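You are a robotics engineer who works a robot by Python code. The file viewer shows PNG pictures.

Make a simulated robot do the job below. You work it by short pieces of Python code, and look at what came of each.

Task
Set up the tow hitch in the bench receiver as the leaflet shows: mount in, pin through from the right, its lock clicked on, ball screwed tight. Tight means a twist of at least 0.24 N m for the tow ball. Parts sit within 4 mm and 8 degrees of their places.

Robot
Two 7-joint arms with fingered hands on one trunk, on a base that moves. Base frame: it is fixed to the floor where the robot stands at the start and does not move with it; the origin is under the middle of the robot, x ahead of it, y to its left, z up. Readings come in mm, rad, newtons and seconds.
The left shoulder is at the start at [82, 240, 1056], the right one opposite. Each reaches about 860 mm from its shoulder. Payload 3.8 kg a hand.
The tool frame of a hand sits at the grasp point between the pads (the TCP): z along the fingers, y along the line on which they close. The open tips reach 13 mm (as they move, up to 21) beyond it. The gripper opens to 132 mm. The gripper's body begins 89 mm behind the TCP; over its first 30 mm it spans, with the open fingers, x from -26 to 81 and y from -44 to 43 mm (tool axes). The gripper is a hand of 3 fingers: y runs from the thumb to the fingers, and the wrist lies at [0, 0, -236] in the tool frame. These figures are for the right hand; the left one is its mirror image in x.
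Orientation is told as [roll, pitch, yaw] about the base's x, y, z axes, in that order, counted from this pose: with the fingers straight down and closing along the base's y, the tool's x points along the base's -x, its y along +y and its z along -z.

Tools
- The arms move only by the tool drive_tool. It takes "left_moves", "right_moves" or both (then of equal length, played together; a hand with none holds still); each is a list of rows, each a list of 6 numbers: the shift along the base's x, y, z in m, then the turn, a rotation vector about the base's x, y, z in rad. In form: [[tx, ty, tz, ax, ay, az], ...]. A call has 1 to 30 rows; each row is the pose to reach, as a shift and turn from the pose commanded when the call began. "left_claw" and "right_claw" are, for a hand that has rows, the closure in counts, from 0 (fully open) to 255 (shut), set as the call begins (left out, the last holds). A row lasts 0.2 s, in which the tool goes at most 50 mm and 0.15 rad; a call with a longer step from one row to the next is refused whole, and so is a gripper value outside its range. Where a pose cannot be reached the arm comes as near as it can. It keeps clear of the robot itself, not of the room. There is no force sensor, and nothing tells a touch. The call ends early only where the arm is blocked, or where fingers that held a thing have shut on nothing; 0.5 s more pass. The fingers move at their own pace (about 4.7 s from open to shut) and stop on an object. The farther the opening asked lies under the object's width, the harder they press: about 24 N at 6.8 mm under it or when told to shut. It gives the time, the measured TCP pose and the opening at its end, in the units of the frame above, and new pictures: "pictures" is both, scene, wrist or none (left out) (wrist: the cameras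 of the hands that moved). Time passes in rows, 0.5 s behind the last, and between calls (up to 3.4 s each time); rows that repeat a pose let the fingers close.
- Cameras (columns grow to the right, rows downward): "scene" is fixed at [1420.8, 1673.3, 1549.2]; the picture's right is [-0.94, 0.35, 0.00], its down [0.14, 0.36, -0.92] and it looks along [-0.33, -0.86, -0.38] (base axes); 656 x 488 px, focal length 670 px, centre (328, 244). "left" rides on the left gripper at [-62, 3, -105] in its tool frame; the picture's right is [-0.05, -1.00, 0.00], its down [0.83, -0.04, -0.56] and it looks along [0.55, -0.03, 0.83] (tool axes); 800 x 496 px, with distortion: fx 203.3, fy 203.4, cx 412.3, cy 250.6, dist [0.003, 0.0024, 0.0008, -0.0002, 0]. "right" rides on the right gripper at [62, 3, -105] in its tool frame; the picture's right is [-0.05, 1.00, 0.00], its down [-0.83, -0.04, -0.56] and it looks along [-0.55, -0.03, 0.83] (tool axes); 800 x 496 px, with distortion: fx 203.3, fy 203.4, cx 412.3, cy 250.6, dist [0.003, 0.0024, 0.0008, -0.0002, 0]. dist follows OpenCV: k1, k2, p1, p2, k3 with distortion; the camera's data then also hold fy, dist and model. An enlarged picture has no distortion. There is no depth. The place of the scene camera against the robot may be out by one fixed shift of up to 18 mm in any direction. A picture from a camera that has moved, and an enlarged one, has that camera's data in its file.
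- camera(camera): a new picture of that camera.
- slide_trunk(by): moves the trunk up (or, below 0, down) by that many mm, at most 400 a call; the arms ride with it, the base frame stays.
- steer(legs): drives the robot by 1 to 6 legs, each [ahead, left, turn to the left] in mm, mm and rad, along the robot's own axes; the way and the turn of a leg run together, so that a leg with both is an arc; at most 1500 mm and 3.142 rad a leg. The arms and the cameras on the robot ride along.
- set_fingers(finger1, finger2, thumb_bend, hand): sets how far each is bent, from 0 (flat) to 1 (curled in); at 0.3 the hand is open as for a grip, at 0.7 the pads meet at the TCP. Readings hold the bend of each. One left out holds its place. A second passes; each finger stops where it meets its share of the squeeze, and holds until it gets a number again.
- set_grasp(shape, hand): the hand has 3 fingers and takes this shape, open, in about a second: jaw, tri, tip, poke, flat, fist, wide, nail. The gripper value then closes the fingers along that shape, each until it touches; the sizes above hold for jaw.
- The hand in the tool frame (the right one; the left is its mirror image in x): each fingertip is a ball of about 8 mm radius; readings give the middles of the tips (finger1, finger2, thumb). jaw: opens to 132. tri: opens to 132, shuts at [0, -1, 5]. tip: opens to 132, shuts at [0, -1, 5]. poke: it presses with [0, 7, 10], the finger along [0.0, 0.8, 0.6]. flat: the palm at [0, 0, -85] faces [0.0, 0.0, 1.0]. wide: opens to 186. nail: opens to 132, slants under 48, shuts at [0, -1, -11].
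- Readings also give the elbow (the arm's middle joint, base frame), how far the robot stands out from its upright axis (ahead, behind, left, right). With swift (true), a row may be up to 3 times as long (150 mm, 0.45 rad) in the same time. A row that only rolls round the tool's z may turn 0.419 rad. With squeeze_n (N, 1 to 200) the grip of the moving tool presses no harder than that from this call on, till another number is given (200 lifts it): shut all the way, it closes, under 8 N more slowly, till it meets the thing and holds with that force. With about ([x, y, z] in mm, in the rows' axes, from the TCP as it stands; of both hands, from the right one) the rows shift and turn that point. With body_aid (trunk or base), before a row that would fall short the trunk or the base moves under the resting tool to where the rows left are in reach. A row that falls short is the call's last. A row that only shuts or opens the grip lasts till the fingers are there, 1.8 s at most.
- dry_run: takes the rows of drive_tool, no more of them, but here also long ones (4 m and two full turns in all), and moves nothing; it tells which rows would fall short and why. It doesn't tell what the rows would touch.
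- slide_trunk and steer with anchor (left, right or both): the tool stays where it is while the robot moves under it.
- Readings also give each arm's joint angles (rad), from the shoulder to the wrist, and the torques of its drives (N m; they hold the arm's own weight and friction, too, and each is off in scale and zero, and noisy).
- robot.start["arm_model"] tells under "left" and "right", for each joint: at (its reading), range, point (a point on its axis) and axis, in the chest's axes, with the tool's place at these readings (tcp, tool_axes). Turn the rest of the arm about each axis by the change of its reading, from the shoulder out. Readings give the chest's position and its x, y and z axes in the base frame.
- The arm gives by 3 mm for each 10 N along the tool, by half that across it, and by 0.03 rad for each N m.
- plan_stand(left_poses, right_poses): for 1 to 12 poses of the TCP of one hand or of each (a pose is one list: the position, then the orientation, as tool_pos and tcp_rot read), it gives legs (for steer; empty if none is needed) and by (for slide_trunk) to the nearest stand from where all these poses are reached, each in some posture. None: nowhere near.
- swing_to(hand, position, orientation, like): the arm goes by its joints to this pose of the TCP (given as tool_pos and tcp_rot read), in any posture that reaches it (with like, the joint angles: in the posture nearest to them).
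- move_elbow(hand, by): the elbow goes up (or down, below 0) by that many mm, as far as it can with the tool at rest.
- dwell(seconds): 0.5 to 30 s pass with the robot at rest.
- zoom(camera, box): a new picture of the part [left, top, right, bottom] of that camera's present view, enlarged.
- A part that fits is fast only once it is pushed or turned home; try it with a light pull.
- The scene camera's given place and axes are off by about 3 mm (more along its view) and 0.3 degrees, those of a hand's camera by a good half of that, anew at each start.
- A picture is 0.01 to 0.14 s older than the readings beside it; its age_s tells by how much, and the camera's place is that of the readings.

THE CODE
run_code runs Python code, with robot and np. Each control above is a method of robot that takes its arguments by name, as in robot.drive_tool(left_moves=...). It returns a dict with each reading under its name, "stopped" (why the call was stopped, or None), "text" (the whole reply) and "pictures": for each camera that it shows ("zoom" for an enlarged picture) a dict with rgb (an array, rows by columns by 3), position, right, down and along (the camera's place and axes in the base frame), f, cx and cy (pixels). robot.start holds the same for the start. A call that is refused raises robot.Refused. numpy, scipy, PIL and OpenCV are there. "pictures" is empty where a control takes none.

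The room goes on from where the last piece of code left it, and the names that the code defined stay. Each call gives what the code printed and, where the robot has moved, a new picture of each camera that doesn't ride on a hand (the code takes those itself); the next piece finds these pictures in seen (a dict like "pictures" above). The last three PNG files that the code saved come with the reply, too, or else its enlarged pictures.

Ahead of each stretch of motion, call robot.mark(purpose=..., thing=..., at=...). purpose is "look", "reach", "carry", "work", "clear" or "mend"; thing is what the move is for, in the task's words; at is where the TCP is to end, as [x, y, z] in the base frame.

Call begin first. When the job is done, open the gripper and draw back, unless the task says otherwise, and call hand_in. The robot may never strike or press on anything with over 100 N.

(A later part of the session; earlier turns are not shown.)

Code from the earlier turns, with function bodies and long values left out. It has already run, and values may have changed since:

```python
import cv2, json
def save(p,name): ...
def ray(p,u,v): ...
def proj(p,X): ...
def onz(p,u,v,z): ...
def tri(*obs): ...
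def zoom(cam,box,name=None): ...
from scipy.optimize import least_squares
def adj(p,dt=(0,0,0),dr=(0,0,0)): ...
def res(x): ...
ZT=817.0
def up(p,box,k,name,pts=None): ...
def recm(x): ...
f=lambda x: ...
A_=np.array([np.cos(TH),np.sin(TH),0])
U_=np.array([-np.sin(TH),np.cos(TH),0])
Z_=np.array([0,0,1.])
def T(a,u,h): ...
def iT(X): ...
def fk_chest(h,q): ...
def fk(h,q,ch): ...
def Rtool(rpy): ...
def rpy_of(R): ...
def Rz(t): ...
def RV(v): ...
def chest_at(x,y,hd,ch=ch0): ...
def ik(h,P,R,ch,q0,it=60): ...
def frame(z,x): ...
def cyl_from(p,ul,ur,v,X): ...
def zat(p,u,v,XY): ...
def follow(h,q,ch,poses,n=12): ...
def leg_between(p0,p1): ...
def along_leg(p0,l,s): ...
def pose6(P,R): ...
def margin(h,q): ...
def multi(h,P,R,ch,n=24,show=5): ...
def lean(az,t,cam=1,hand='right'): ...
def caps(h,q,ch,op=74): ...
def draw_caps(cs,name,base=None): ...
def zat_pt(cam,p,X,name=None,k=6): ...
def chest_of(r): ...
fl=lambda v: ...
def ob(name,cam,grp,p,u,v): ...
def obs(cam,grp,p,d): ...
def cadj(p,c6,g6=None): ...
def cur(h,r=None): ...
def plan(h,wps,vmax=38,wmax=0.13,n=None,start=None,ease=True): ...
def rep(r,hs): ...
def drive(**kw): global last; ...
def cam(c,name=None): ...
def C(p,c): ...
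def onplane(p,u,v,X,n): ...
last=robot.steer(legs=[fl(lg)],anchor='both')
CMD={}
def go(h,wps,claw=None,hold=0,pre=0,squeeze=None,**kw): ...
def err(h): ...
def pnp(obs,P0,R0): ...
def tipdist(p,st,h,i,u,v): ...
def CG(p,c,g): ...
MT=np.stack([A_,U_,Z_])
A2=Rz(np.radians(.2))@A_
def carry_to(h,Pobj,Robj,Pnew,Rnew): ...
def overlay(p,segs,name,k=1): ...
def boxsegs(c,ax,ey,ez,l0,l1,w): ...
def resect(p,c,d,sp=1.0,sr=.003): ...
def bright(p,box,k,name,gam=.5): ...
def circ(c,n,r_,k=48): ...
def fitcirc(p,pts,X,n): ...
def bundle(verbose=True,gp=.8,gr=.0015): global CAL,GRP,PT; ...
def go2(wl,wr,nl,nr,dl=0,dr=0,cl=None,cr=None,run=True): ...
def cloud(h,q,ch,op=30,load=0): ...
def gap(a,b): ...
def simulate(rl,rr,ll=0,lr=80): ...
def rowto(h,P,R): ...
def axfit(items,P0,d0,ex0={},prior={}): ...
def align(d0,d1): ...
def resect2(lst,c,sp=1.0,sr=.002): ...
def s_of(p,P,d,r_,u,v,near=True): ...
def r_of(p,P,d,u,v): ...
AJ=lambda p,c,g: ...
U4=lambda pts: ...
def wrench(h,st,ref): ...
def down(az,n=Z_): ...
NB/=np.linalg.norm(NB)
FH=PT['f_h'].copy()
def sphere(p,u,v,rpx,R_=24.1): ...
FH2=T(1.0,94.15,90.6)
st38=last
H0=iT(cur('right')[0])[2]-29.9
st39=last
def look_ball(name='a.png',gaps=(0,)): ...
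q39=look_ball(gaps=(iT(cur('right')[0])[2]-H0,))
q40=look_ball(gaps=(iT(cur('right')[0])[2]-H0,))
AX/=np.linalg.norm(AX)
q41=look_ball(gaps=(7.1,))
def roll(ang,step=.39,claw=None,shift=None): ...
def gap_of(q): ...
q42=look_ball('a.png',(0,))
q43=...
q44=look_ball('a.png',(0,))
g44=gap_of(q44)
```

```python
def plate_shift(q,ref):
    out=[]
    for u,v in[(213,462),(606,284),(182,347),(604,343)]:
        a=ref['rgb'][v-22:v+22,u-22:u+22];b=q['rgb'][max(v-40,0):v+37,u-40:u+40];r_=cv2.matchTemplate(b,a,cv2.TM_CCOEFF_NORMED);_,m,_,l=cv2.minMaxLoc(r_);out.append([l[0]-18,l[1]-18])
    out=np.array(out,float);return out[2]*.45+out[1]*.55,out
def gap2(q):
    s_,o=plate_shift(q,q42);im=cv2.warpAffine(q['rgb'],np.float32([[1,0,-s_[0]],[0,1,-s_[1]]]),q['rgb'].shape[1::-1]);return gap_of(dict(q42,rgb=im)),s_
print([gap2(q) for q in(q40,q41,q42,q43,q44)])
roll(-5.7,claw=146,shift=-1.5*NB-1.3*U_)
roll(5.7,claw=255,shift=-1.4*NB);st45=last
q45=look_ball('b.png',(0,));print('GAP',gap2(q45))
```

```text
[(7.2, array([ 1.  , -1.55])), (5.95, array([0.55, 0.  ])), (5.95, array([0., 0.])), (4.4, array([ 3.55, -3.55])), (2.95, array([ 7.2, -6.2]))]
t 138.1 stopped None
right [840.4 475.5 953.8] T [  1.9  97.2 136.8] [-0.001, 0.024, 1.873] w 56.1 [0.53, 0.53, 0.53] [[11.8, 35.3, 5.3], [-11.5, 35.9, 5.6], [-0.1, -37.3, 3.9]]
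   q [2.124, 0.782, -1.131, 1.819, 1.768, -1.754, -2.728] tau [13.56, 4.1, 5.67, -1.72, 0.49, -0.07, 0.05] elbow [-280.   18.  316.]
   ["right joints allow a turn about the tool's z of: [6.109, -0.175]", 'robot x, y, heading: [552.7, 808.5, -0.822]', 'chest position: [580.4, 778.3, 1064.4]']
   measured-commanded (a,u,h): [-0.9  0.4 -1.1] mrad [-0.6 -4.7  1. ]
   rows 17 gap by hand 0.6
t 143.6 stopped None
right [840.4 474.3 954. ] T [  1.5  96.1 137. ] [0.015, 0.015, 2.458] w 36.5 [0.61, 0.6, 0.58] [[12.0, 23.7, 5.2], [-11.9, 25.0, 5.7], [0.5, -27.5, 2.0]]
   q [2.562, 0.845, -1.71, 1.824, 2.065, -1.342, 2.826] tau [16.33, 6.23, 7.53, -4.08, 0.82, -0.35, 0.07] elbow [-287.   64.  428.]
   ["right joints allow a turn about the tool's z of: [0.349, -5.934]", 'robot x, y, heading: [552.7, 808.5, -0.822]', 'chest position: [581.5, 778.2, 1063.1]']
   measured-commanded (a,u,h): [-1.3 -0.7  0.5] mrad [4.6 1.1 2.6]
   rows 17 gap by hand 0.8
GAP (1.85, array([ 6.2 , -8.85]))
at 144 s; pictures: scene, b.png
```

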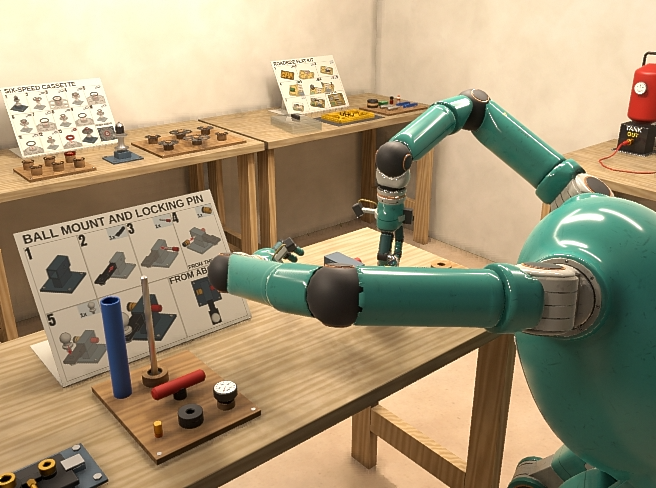

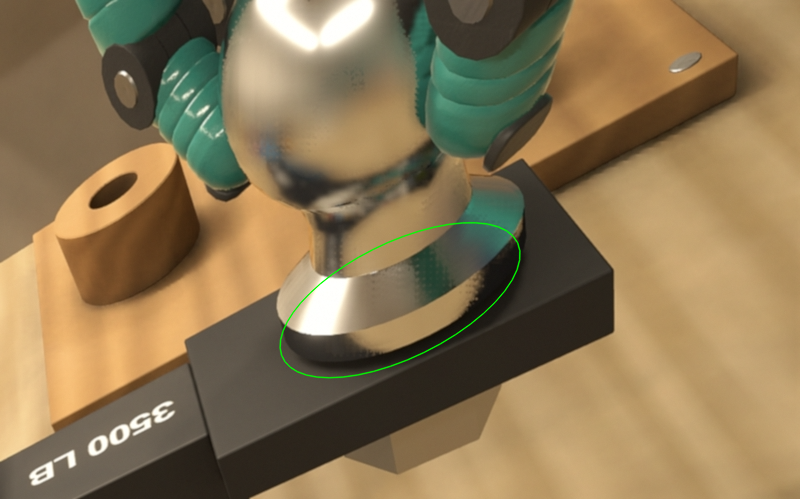

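```python
roll(-5.75,claw=146,shift=-2.0*NB)
roll(3.9,claw=255,shift=-1.2*NB);tot=3.9
log=[(tot,last['right_joint torques'][6])]
while last['right_joint torques'][6]<.22 and tot<5.6 and not last['stopped']:
    roll(.62);tot+=.62;log.append((round(tot,2),last['right_joint torques'][6]))
print(log);st46=last
q46=look_ball('b.png',(0,));print('GAP',gap2(q46))
```

```text
t 148.3 stopped None
right [840.3 474.3 953.7] T [  1.4  96.1 136.7] [0.002, 0.025, 1.928] w 56.9 [0.53, 0.53, 0.53] [[11.3, 36.7, 6.4], [-11.9, 36.4, 5.2], [0.2, -37.8, 3.7]]
   q [2.122, 0.782, -1.127, 1.824, 1.765, -1.759, -2.779] tau [13.2, 4.28, 6.17, -1.71, 0.51, -0.07, 0.1] elbow [-284.   19.  311.]
   ["right joints allow a turn about the tool's z of: [5.934, -0.175]", 'robot x, y, heading: [552.7, 808.5, -0.822]', 'chest position: [581.6, 777.5, 1062.7]']
   measured-commanded (a,u,h): [-1.4 -0.6  2.2] mrad [-1.4 -2.9  6. ]
   rows 17 gap by hand 0.5
t 152.2 stopped None
right [841.  477.5 951.1] T [  3.1  98.9 134.1] [0.016, -0.019, -1.976] w 35.3 [0.6, 0.6, 0.59] [[12.2, 23.4, 4.8], [-11.6, 25.0, 5.6], [-0.3, -26.5, 4.4]]
   q [2.358, 0.845, -1.449, 1.831, 1.92, -1.511, 1.065] tau [15.21, 6.41, 6.2, -3.48, -0.43, -0.14, 0.17] elbow [-289.   39.  383.]
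   ["right joints allow a turn about the tool's z of: [2.269, -4.014]", 'robot x, y, heading: [552.7, 808.5, -0.822]', 'chest position: [581.6, 777.7, 1063.0]']
   measured-commanded (a,u,h): [0.3 2.2 0.8] mrad [0.5 2.4 2. ]
   rows 12 gap by hand -2.1
t 153.0 stopped None
right [841.  477.6 950.8] T [  3.2  99.  133.8] [0.024, -0.002, -2.596] w 35.3 [0.6, 0.6, 0.59] [[12.2, 23.4, 4.8], [-11.6, 25.0, 5.6], [-0.3, -26.5, 4.4]]
   q [2.412, 0.85, -1.518, 1.836, 1.953, -1.459, 1.669] tau [14.81, 5.7, 5.84, -3.37, -0.16, -0.37, 0.14] elbow [-292.   43.  394.]
   ["right joints allow a turn about the tool's z of: [1.571, -4.712]", 'robot x, y, heading: [552.7, 808.4, -0.822]', 'chest position: [581.8, 777.5, 1063.0]']
   measured-commanded (a,u,h): [0.3 2.3 0.5] mrad [ 2.5 -3.3  2. ]
   rows 2 gap by hand -2.4
t 153.8 stopped None
right [840.4 475.3 950.9] T [  1.8  97.  133.9] [0.02, 0.012, 3.062] w 35.3 [0.6, 0.6, 0.59] [[12.2, 23.4, 4.8], [-11.6, 25.0, 5.6], [-0.3, -26.5, 4.4]]
   q [2.475, 0.85, -1.602, 1.833, 1.997, -1.405, 2.265] tau [15.24, 5.96, 6.1, -3.33, 0.05, -0.33, 0.17] elbow [-291.   48.  409.]
   ["right joints allow a turn about the tool's z of: [1.047, -5.236]", 'robot x, y, heading: [552.7, 808.5, -0.822]', 'chest position: [581.8, 777.5, 1063.1]']
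   measured-commanded (a,u,h): [-1.   0.3  0.6] mrad [ 3.2 -5.3 -3.3]
   rows 2 gap by hand -2.3
t 154.5 stopped None
right [841.3 475.5 950.2] T [  2.7  96.9 133.2] [0.013, 0.017, 2.447] w 35.3 [0.6, 0.6, 0.59] [[12.2, 23.4, 4.8], [-11.6, 25.0, 5.6], [-0.3, -26.5, 4.4]]
   q [2.538, 0.845, -1.688, 1.827, 2.044, -1.353, 2.847] tau [14.91, 5.66, 5.56, -4.06, 0.16, -0.62, 0.2] elbow [-287.   60.  424.]
   ["right joints allow a turn about the tool's z of: [0.175, -5.934]", 'robot x, y, heading: [552.7, 808.5, -0.822]', 'chest position: [581.2, 779.0, 1063.7]']
   measured-commanded (a,u,h): [-0.1  0.2 -0.1] mrad [ 3.9 -1.5  1.7]
   rows 2 gap by hand -3.0
[(3.9, 0.17), (4.52, 0.14), (5.14, 0.17), (5.76, 0.2)]
GAP (0.15, array([ 5.1, -8.4]))
at 155 s; pictures: scene, b.png
```

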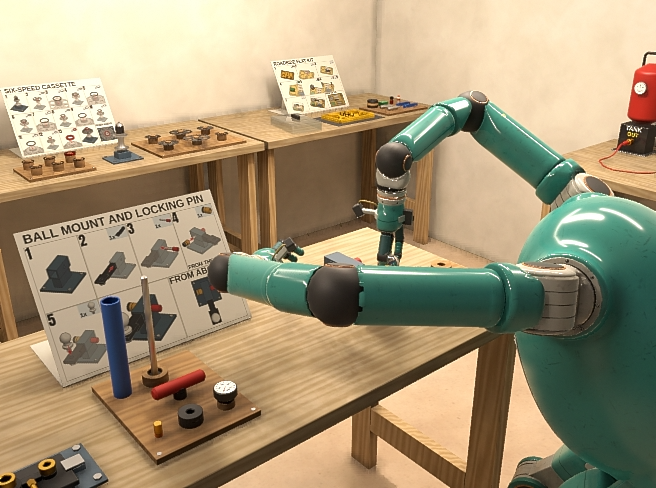

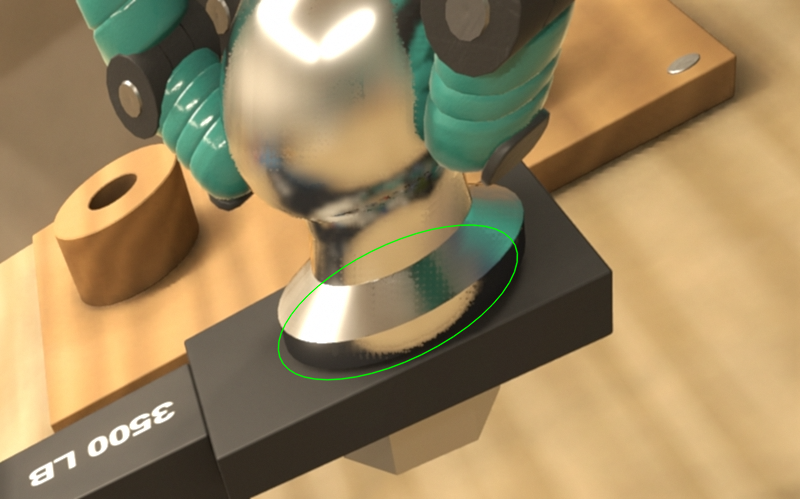

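```python
roll(-3.3,claw=146,shift=-0.7*NB);base7=last['right_joint torques'][6]
roll(.38,claw=255);tot=.38
log=[(tot,last['right_joint torques'][6])]
while last['right_joint torques'][6]<.55 and tot<3.1 and not last['stopped']:
    s_=.38 if last['right_joint torques'][6]<.28 else .16
    roll(s_);tot+=s_;log.append((round(tot,2),last['right_joint torques'][6]))
    if len(log)>4 and min(l[1] for l in log[-4:])>.28: break
print(base7,log);st47=last
q47=look_ball('b.png',(0,));print('GAP',gap2(q47))
```

```text
t 158.7 stopped None
right [839.  475.5 948.7] T [  0.6  97.7 131.7] [-0.014, -0.013, -0.534] w 56.3 [0.53, 0.53, 0.53] [[11.5, 35.7, 5.0], [-12.1, 35.5, 4.1], [-0.2, -38.4, 4.2]]
   q [2.248, 0.827, -1.309, 1.827, 1.852, -1.614, -0.351] tau [12.97, 4.33, 5.67, -1.68, 0.4, 0.07, 0.13] elbow [-285.   31.  349.]
   ["right joints allow a turn about the tool's z of: [3.665, -2.618]", 'robot x, y, heading: [552.7, 808.5, -0.822]', 'chest position: [581.0, 778.9, 1063.2]']
   measured-commanded (a,u,h): [-2.3  1.  -0.9] mrad [2.  3.4 3.8]
   rows 11 gap by hand -4.5
t 160.8 stopped None
right [840.1 474.9 948.6] T [  1.4  96.7 131.6] [-0.005, -0.015, -0.916] w 34.1 [0.61, 0.61, 0.59] [[12.0, 22.8, 4.9], [-11.4, 23.4, 5.6], [0.0, -26.2, 3.1]]
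   q [2.269, 0.834, -1.342, 1.829, 1.868, -1.585, 0.021] tau [15.73, 4.36, 7.58, -2.65, 0.71, 0.22, 0.17] elbow [-289.   31.  357.]
   ["right joints allow a turn about the tool's z of: [3.316, -2.967]", 'robot x, y, heading: [552.7, 808.5, -0.822]', 'chest position: [581.1, 778.6, 1063.3]']
   measured-commanded (a,u,h): [-1.4  0.1 -1. ] mrad [6.2 1.8 1.8]
   rows 2 gap by hand -4.6
t 161.3 stopped None
right [840.  474.9 948.4] T [  1.3  96.8 131.4] [0.005, -0.018, -1.292] w 33.9 [0.61, 0.61, 0.59] [[12.0, 22.8, 4.9], [-11.4, 23.4, 5.6], [0.0, -26.2, 3.1]]
   q [2.302, 0.843, -1.388, 1.833, 1.885, -1.552, 0.391] tau [15.0, 5.21, 7.06, -2.94, 0.32, 0.13, 0.11] elbow [-293.   33.  364.]
   ["right joints allow a turn about the tool's z of: [2.967, -3.316]", 'robot x, y, heading: [552.7, 808.5, -0.822]', 'chest position: [581.0, 778.9, 1063.3]']
   measured-commanded (a,u,h): [-1.5  0.1 -1.2] mrad [ 4.9 -1.9  5.9]
   rows 1 gap by hand -4.8
t 162.6 stopped None
right [839.9 474.7 949.1] T [  1.2  96.6 132.1] [0.011, -0.02, -1.676] w 33.6 [0.61, 0.61, 0.59] [[12.0, 22.8, 4.9], [-11.4, 23.4, 5.6], [0.0, -26.2, 3.1]]
   q [2.323, 0.846, -1.41, 1.834, 1.895, -1.536, 0.771] tau [15.9, 5.5, 7.81, -3.2, 0.36, -0.06, 0.09] elbow [-289.   33.  372.]
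   ["right joints allow a turn about the tool's z of: [2.618, -3.84]", 'robot x, y, heading: [552.7, 808.5, -0.822]', 'chest position: [581.3, 778.7, 1063.2]']
   measured-commanded (a,u,h): [-1.7 -0.  -0.5] mrad [1.6 0.4 2. ]
   rows 1 gap by hand -4.1
t 163.3 stopped None
right [840.2 475.8 950.2] T [  1.8  97.5 133.2] [0.017, -0.012, -2.055] w 33.7 [0.61, 0.61, 0.59] [[12.0, 22.8, 4.9], [-11.4, 23.4, 5.6], [0.0, -26.2, 3.1]]
   q [2.367, 0.852, -1.463, 1.834, 1.925, -1.499, 1.134] tau [15.19, 6.07, 7.63, -3.82, 0.17, 0.04, 0.1] elbow [-292.   40.  382.]
   ["right joints allow a turn about the tool's z of: [2.269, -4.189]", 'robot x, y, heading: [552.7, 808.5, -0.822]', 'chest position: [580.9, 777.9, 1063.2]']
   measured-commanded (a,u,h): [-1.   0.9  0.6] mrad [ 4.8 -1.6  3. ]
   rows 1 gap by hand -3.0
t 163.9 stopped None
right [840.1 474.4 949.9] T [  1.2  96.3 132.9] [0.021, -0.011, -2.437] w 33.7 [0.61, 0.61, 0.59] [[12.0, 22.8, 4.9], [-11.4, 23.4, 5.6], [0.0, -26.2, 3.1]]
   q [2.402, 0.85, -1.513, 1.833, 1.946, -1.468, 1.506] tau [15.96, 6.21, 7.93, -3.62, 0.16, 0.2, 0.19] elbow [-288.   38.  390.]
   ["right joints allow a turn about the tool's z of: [1.571, -4.538]", 'robot x, y, heading: [552.7, 808.5, -0.822]', 'chest position: [580.3, 777.3, 1063.5]']
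   measured-commanded (a,u,h): [-1.6 -0.4  0.3] mrad [2.7 2.9 1. ]
   rows 1 gap by hand -3.3
t 164.6 stopped None
right [840.1 474.6 950.3] T [  1.3  96.4 133.3] [0.024, -0.002, -2.819] w 33.8 [0.61, 0.61, 0.59] [[11.6, 24.1, 4.9], [-11.4, 23.4, 5.6], [0.0, -26.2, 3.1]]
   q [2.424, 0.85, -1.541, 1.833, 1.962, -1.447, 1.881] tau [15.85, 5.69, 7.27, -3.92, 0.23, -0.16, 0.14] elbow [-292.   47.  397.]
   ["right joints allow a turn about the tool's z of: [1.396, -4.887]", 'robot x, y, heading: [552.7, 808.5, -0.822]', 'chest position: [580.4, 777.0, 1063.4]']
   measured-commanded (a,u,h): [-1.5 -0.2  0.7] mrad [ 2.6  1.3 -1.1]
   rows 1 gap by hand -2.9
t 165.2 stopped None
right [838.8 476.2 948.9] T [  0.6  98.4 131.9] [0.027, 0.006, 3.092] w 33.8 [0.61, 0.61, 0.59] [[12.4, 22.9, 4.8], [-11.4, 23.4, 5.6], [0.0, -26.2, 3.1]]
   q [2.471, 0.848, -1.602, 1.834, 1.99, -1.407, 2.241] tau [16.21, 6.77, 7.22, -3.95, -0.02, -0.09, 0.21] elbow [-288.   49.  407.]
   ["right joints allow a turn about the tool's z of: [1.047, -5.236]", 'robot x, y, heading: [552.7, 808.5, -0.822]', 'chest position: [580.5, 777.1, 1063.5]']
   measured-commanded (a,u,h): [-2.2  1.7 -0.7] mrad [-0.8  2.5  6.6]
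   rows 1 gap by hand -4.3
t 165.8 stopped None
right [839.  476.2 948.9] T [  0.8  98.3 131.9] [0.016, 0.014, 2.719] w 33.5 [0.61, 0.62, 0.59] [[12.4, 22.9, 4.8], [-12.0, 21.5, 4.9], [0.0, -26.2, 3.1]]
   q [2.494, 0.848, -1.634, 1.831, 2.012, -1.382, 2.595] tau [15.51, 6.84, 6.53, -4.94, -0.06, -0.47, 0.57] elbow [-289.   55.  413.]
   ["right joints allow a turn about the tool's z of: [0.698, -5.76]", 'robot x, y, heading: [552.7, 808.5, -0.822]', 'chest position: [580.5, 777.4, 1063.5]']
   measured-commanded (a,u,h): [-2.   1.7 -0.7] mrad [ 4.6 -2.2 13.7]
   rows 1 gap by hand -4.3
0.13 [(0.38, 0.17), (0.76, 0.11), (1.14, 0.09), (1.52, 0.1), (1.9, 0.19), (2.28, 0.14), (2.66, 0.21), (3.04, 0.57)]
GAP (-1.05, array([ 4.1, -8.4]))
at 166 s; pictures: scene, b.png
```

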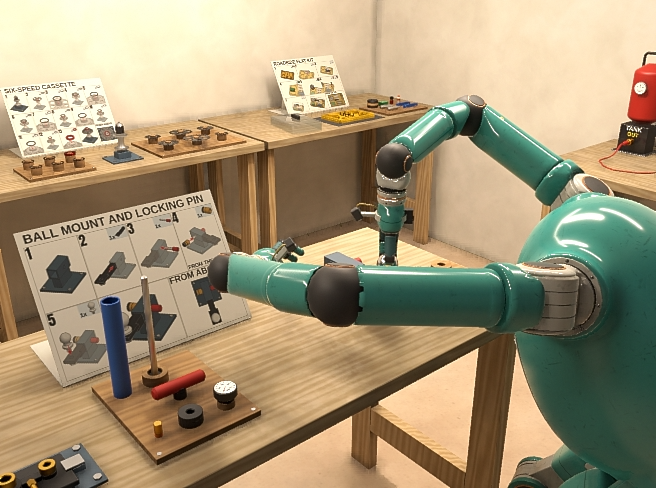

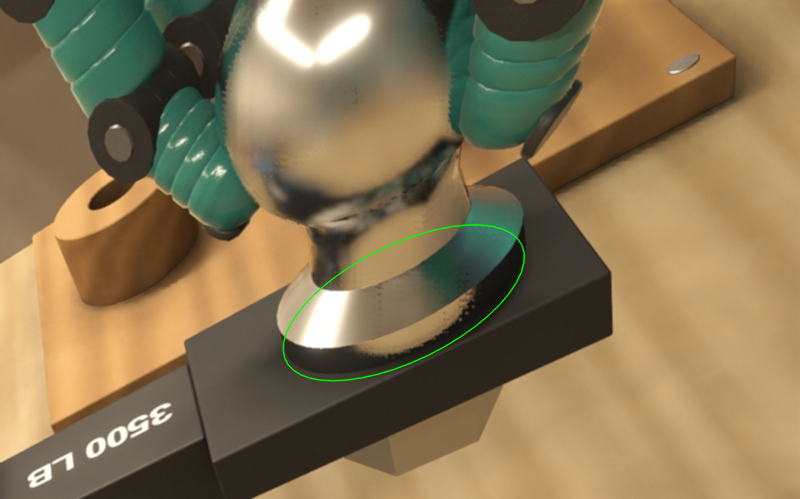

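```python
roll(.08);st48=last
zoom('left',[470,85,570,147],'a.png');zoom('right',[290,110,550,310],'b.png')
```

```text
t 166.4 stopped None
right [839.2 476.4 948.8] T [  1.1  98.4 131.8] [0.014, 0.014, 2.645] w 33.5 [0.61, 0.62, 0.59] [[12.4, 22.9, 4.8], [-12.0, 21.5, 4.9], [0.0, -26.2, 3.1]]
   q [2.524, 0.845, -1.672, 1.831, 2.032, -1.358, 2.66] tau [14.26, 6.61, 6.58, -4.54, 0.39, -0.26, 0.5] elbow [-292.   57.  418.]
   ["right joints allow a turn about the tool's z of: [0.349, -5.76]", 'robot x, y, heading: [552.7, 808.5, -0.822]', 'chest position: [580.5, 777.4, 1063.5]']
   measured-commanded (a,u,h): [-1.8  1.8 -0.8] mrad [ 5.9 -2.2 19.7]
   rows 1 gap by hand -4.4
at 166 s; pictures: scene, a.png, b.png
```

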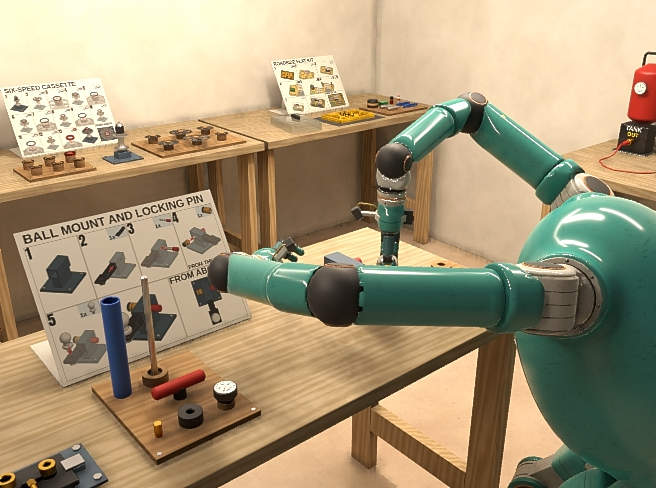

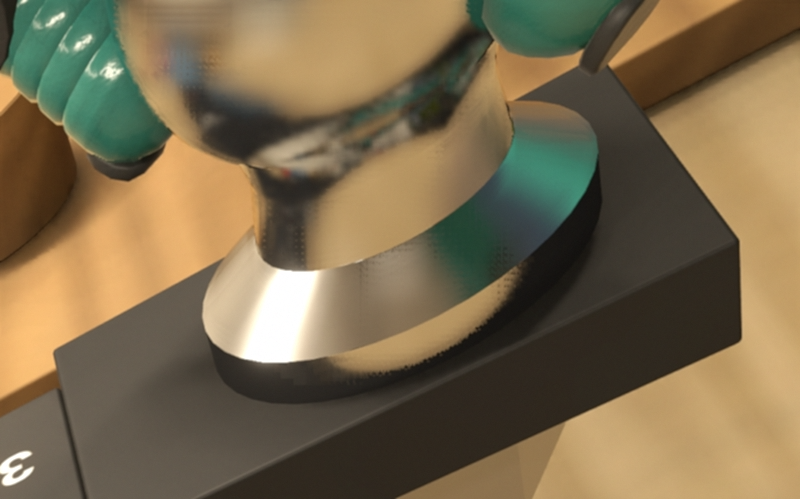

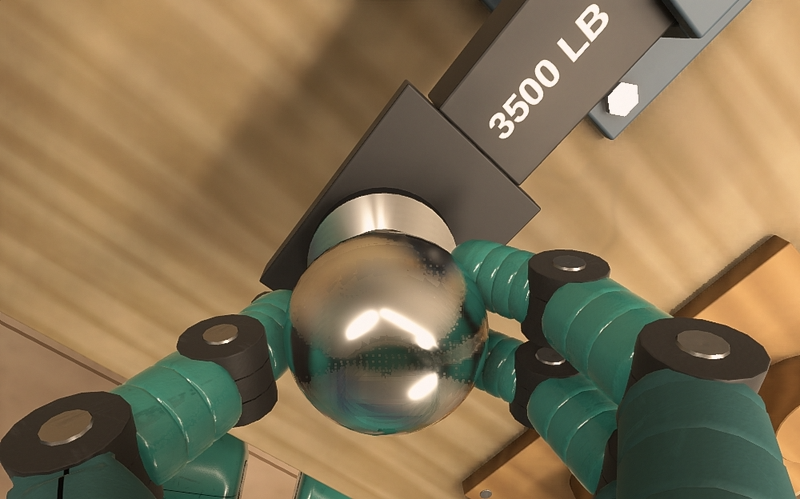

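```python
Pc,Rc=CMD['right'];Pe=Pc+105*Z_-35*A_
robot.mark(purpose='clear',thing='tow ball',at=fl(Pe))
go('right',[(Pc+50*NB,Rc),(Pe,Rc)],claw=122,pre=1,vmax=28)
RF=cam('right');RFa=zoom('right',[330,20,660,270],'a.png')
LFa=zoom('left',[340,20,620,270],'b.png')
RFb=zat_pt('right',RF,T(2,-52,80),'c.png',3.2)
```

```text
t 170.0 stopped None
right [ 806.7  461.9 1054.5] T [-34.4  95.6 237.5] [0.016, 0.016, 2.627] w 68.8 [0.49, 0.49, 0.49] [[12.0, 41.7, 4.4], [-11.7, 42.1, 4.7], [0.1, -44.1, 4.2]]
   q [2.648, 0.965, -1.56, 1.775, 2.176, -1.585, 2.599] tau [11.12, 3.57, 4.72, -3.32, 0.37, 0.13, 0.09] elbow [-329.   72.  453.]
   ["right joints allow a turn about the tool's z of: [0.524, -5.76]", 'robot x, y, heading: [552.7, 808.5, -0.822]', 'chest position: [580.2, 777.3, 1063.5]']
   measured-commanded (a,u,h): [-2.2 -1.1 -0.1] mrad [ 3.1 -2.   1.6]
at 170 s; pictures: scene, a.png, b.png, c.png
```

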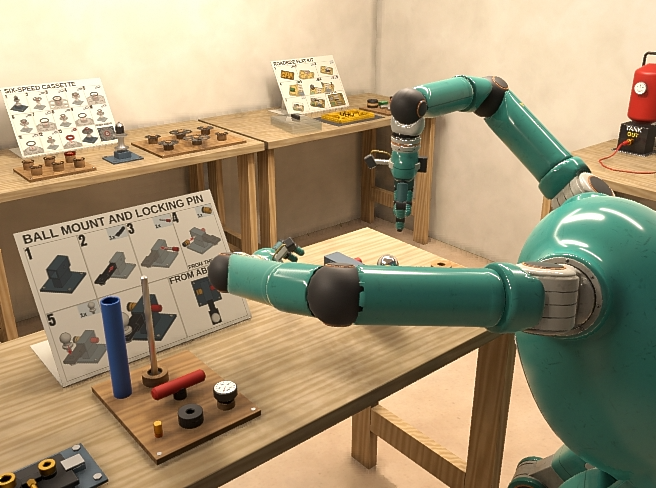

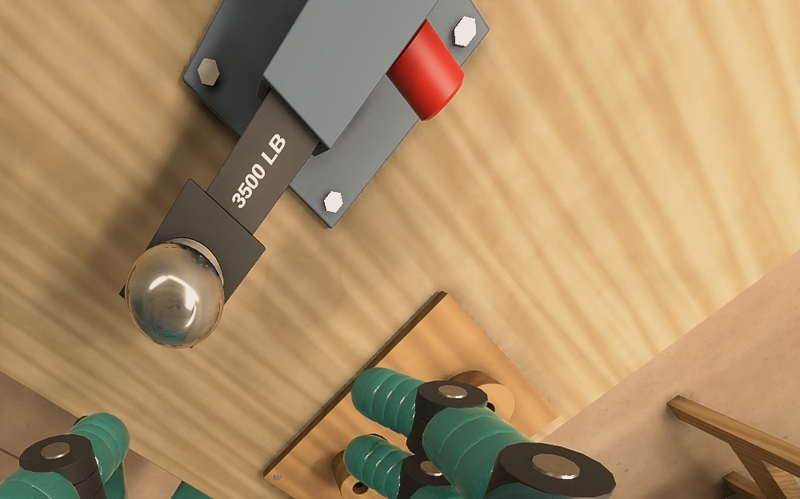

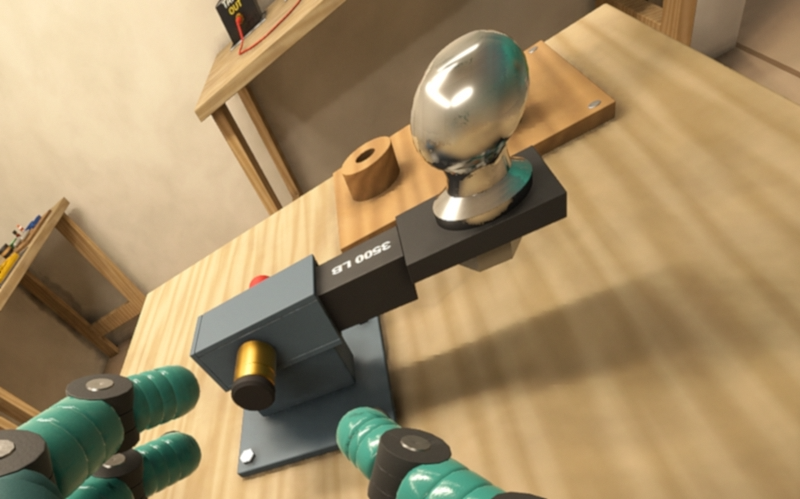

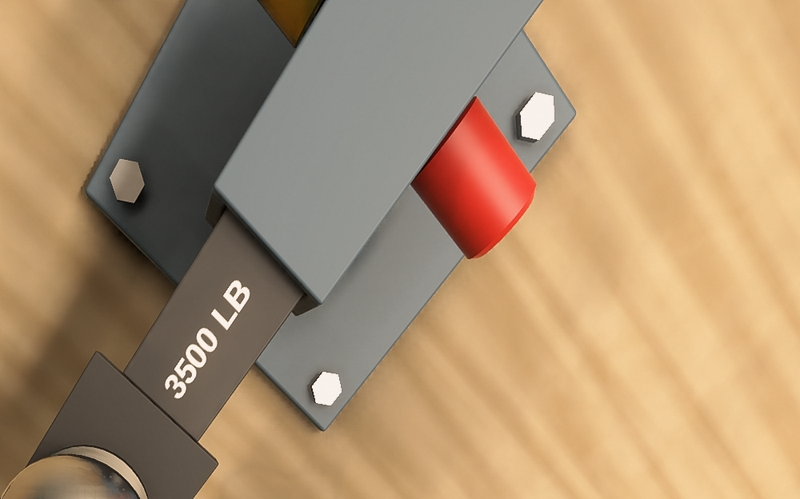

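```python
LFb=zoom('left',[440,25,600,165],'a.png');RFc=zat_pt('right',RF,FH+45*Z_,'b.png',4.5);LFc=zoom('left',[365,135,495,262],'c.png')
```

```text
at 170 s; pictures: a.png, b.png, c.png
```

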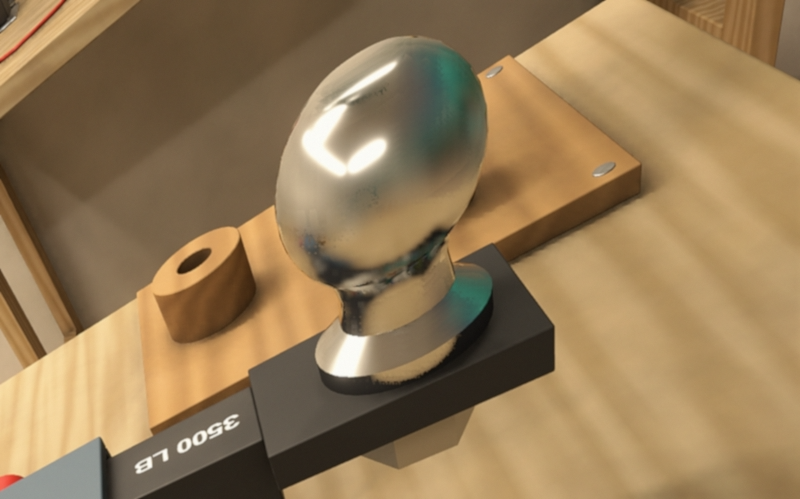

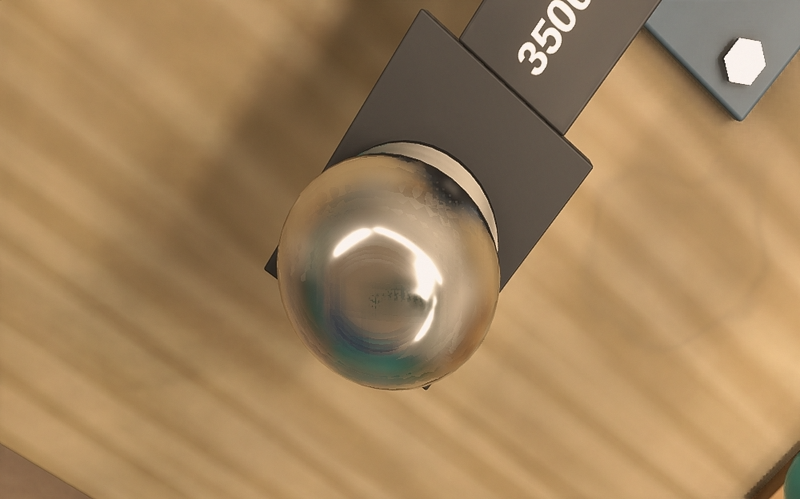

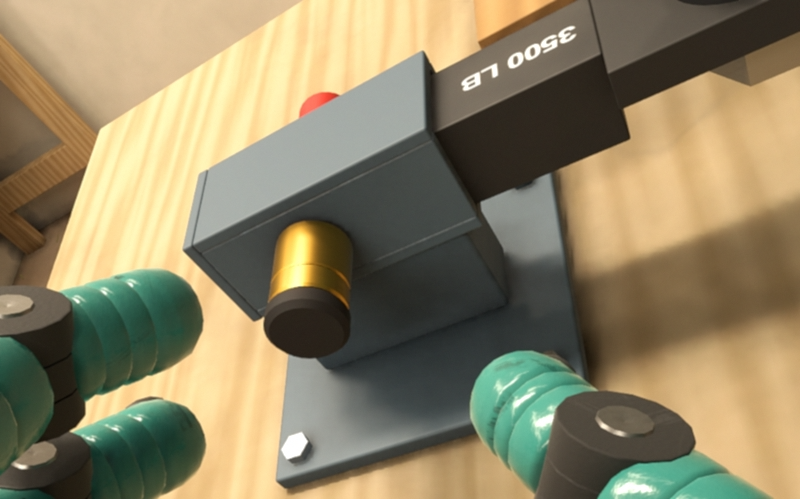

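```python
gl=resect2([(LFc,dict(t_mf_top=(423,51),t_pf_top=(429,126),t_pf_bot=(481,224),t_pb_top=(183,248),t_mb_top=(199,173),t_pb_bot=(252,321),b_pb=(295,446))),(LFb,dict(screw2=(604,169),trayc2=(641,163),screw=(494,72)))],'l',.8,.0015)
gr=resect2([(RFb,dict(b_pf=(127,181),b_mf=(327,389),b_mb=(538,115),t_pf_top=(215,186),t_mf_top=(321,305))),(RFa,dict(trayc3=(446,292),screw2=(276,477)))],'r',1,.002)
l,r_=AJ(LFb,'l',gl),AJ(RFc,'r',gr)
for k,a,b in[('f_pl',(248,371),(593,166)),('f_pr',(270,459),(422,9)),('f_fr',(554,325),(264,268)),('f_fl',(493,242),(427,390))]:
    X,e=tri((l,*a),(r_,*b));print(k,iT(X).round(1),e,'was',iT(PT[k]).round(1))
sp=[(l,u,v) for u,v in[(415,36),(488,125),(275,205),(320,86),(455,222),(305,272)]]+[(r_,u,v) for u,v in[(277,262),(499,275),(390,390),(385,154)]]
s=least_squares(lambda x:[np.linalg.norm(np.cross(x[:3]-ray(p,u,v)[0],ray(p,u,v)[1]))-x[3] for p,u,v in sp],np.r_[FH+45*Z_,23]);print('ball',iT(s.x[:3]),s.x[3],s.fun.round(2))
p=AJ(LFc,'l',gl);print('lock gap',s_of(p,T(23.5,-52.8,76),A2,13.5,316,220)-.5)
p=AJ(RFb,'r',gr);print('head end',[iT(onz(p,*uv,ZT+76)).round(1) for uv in[(535,183),(467,257)]])
```

```text
resect [ 1.44  0.29 -0.38] [ 1.2  0.2 -1.3] res [ 0.9 -1.7 -2.2  1.   0.4  0.4 -0.4  1.4 -0.3 -0.4  1.8  0.1 -0.2 -0.2  0.1 -0.5 -0.1  0.9  0.7 -0.6]
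resect [ 2.21 -1.64  0.45] [-1.8 -0.5  0. ] res [ 0.5 -0.7  0.1 -0.7 -0.4  1.1 -1.3  0.2  0.6 -1.2  1.3  1.3  1.   0.1]
f_pl [-23.4  53.9  90.4] [0.17, 0.17] was [-24.2  52.4  90.8]
f_pr [28.  53.8 90. ] [0.16, 0.16] was [27.1 52.5 90.9]
f_fr [ 28.5 125.   89.8] [0.09, 0.09] was [ 26.3 123.9  89.3]
f_fl [-23.4 125.5  89.3] [0.0, 0.0] was [-25.2 123.6  89.5]
ball [  2.577  96.308 134.546] 23.48792711767896 [-0.13 -0.    0.2  -0.16 -0.19  0.07  0.2  -0.06  0.21 -0.12]
lock gap 1.5626343042119877
head end [array([-51.5, -63.5,  76. ]), array([-49.4, -39.5,  76. ])]
at 170 s; pictures: none, as the robot has not moved
```

Request:
hand_in()

```text
Handed in.
```

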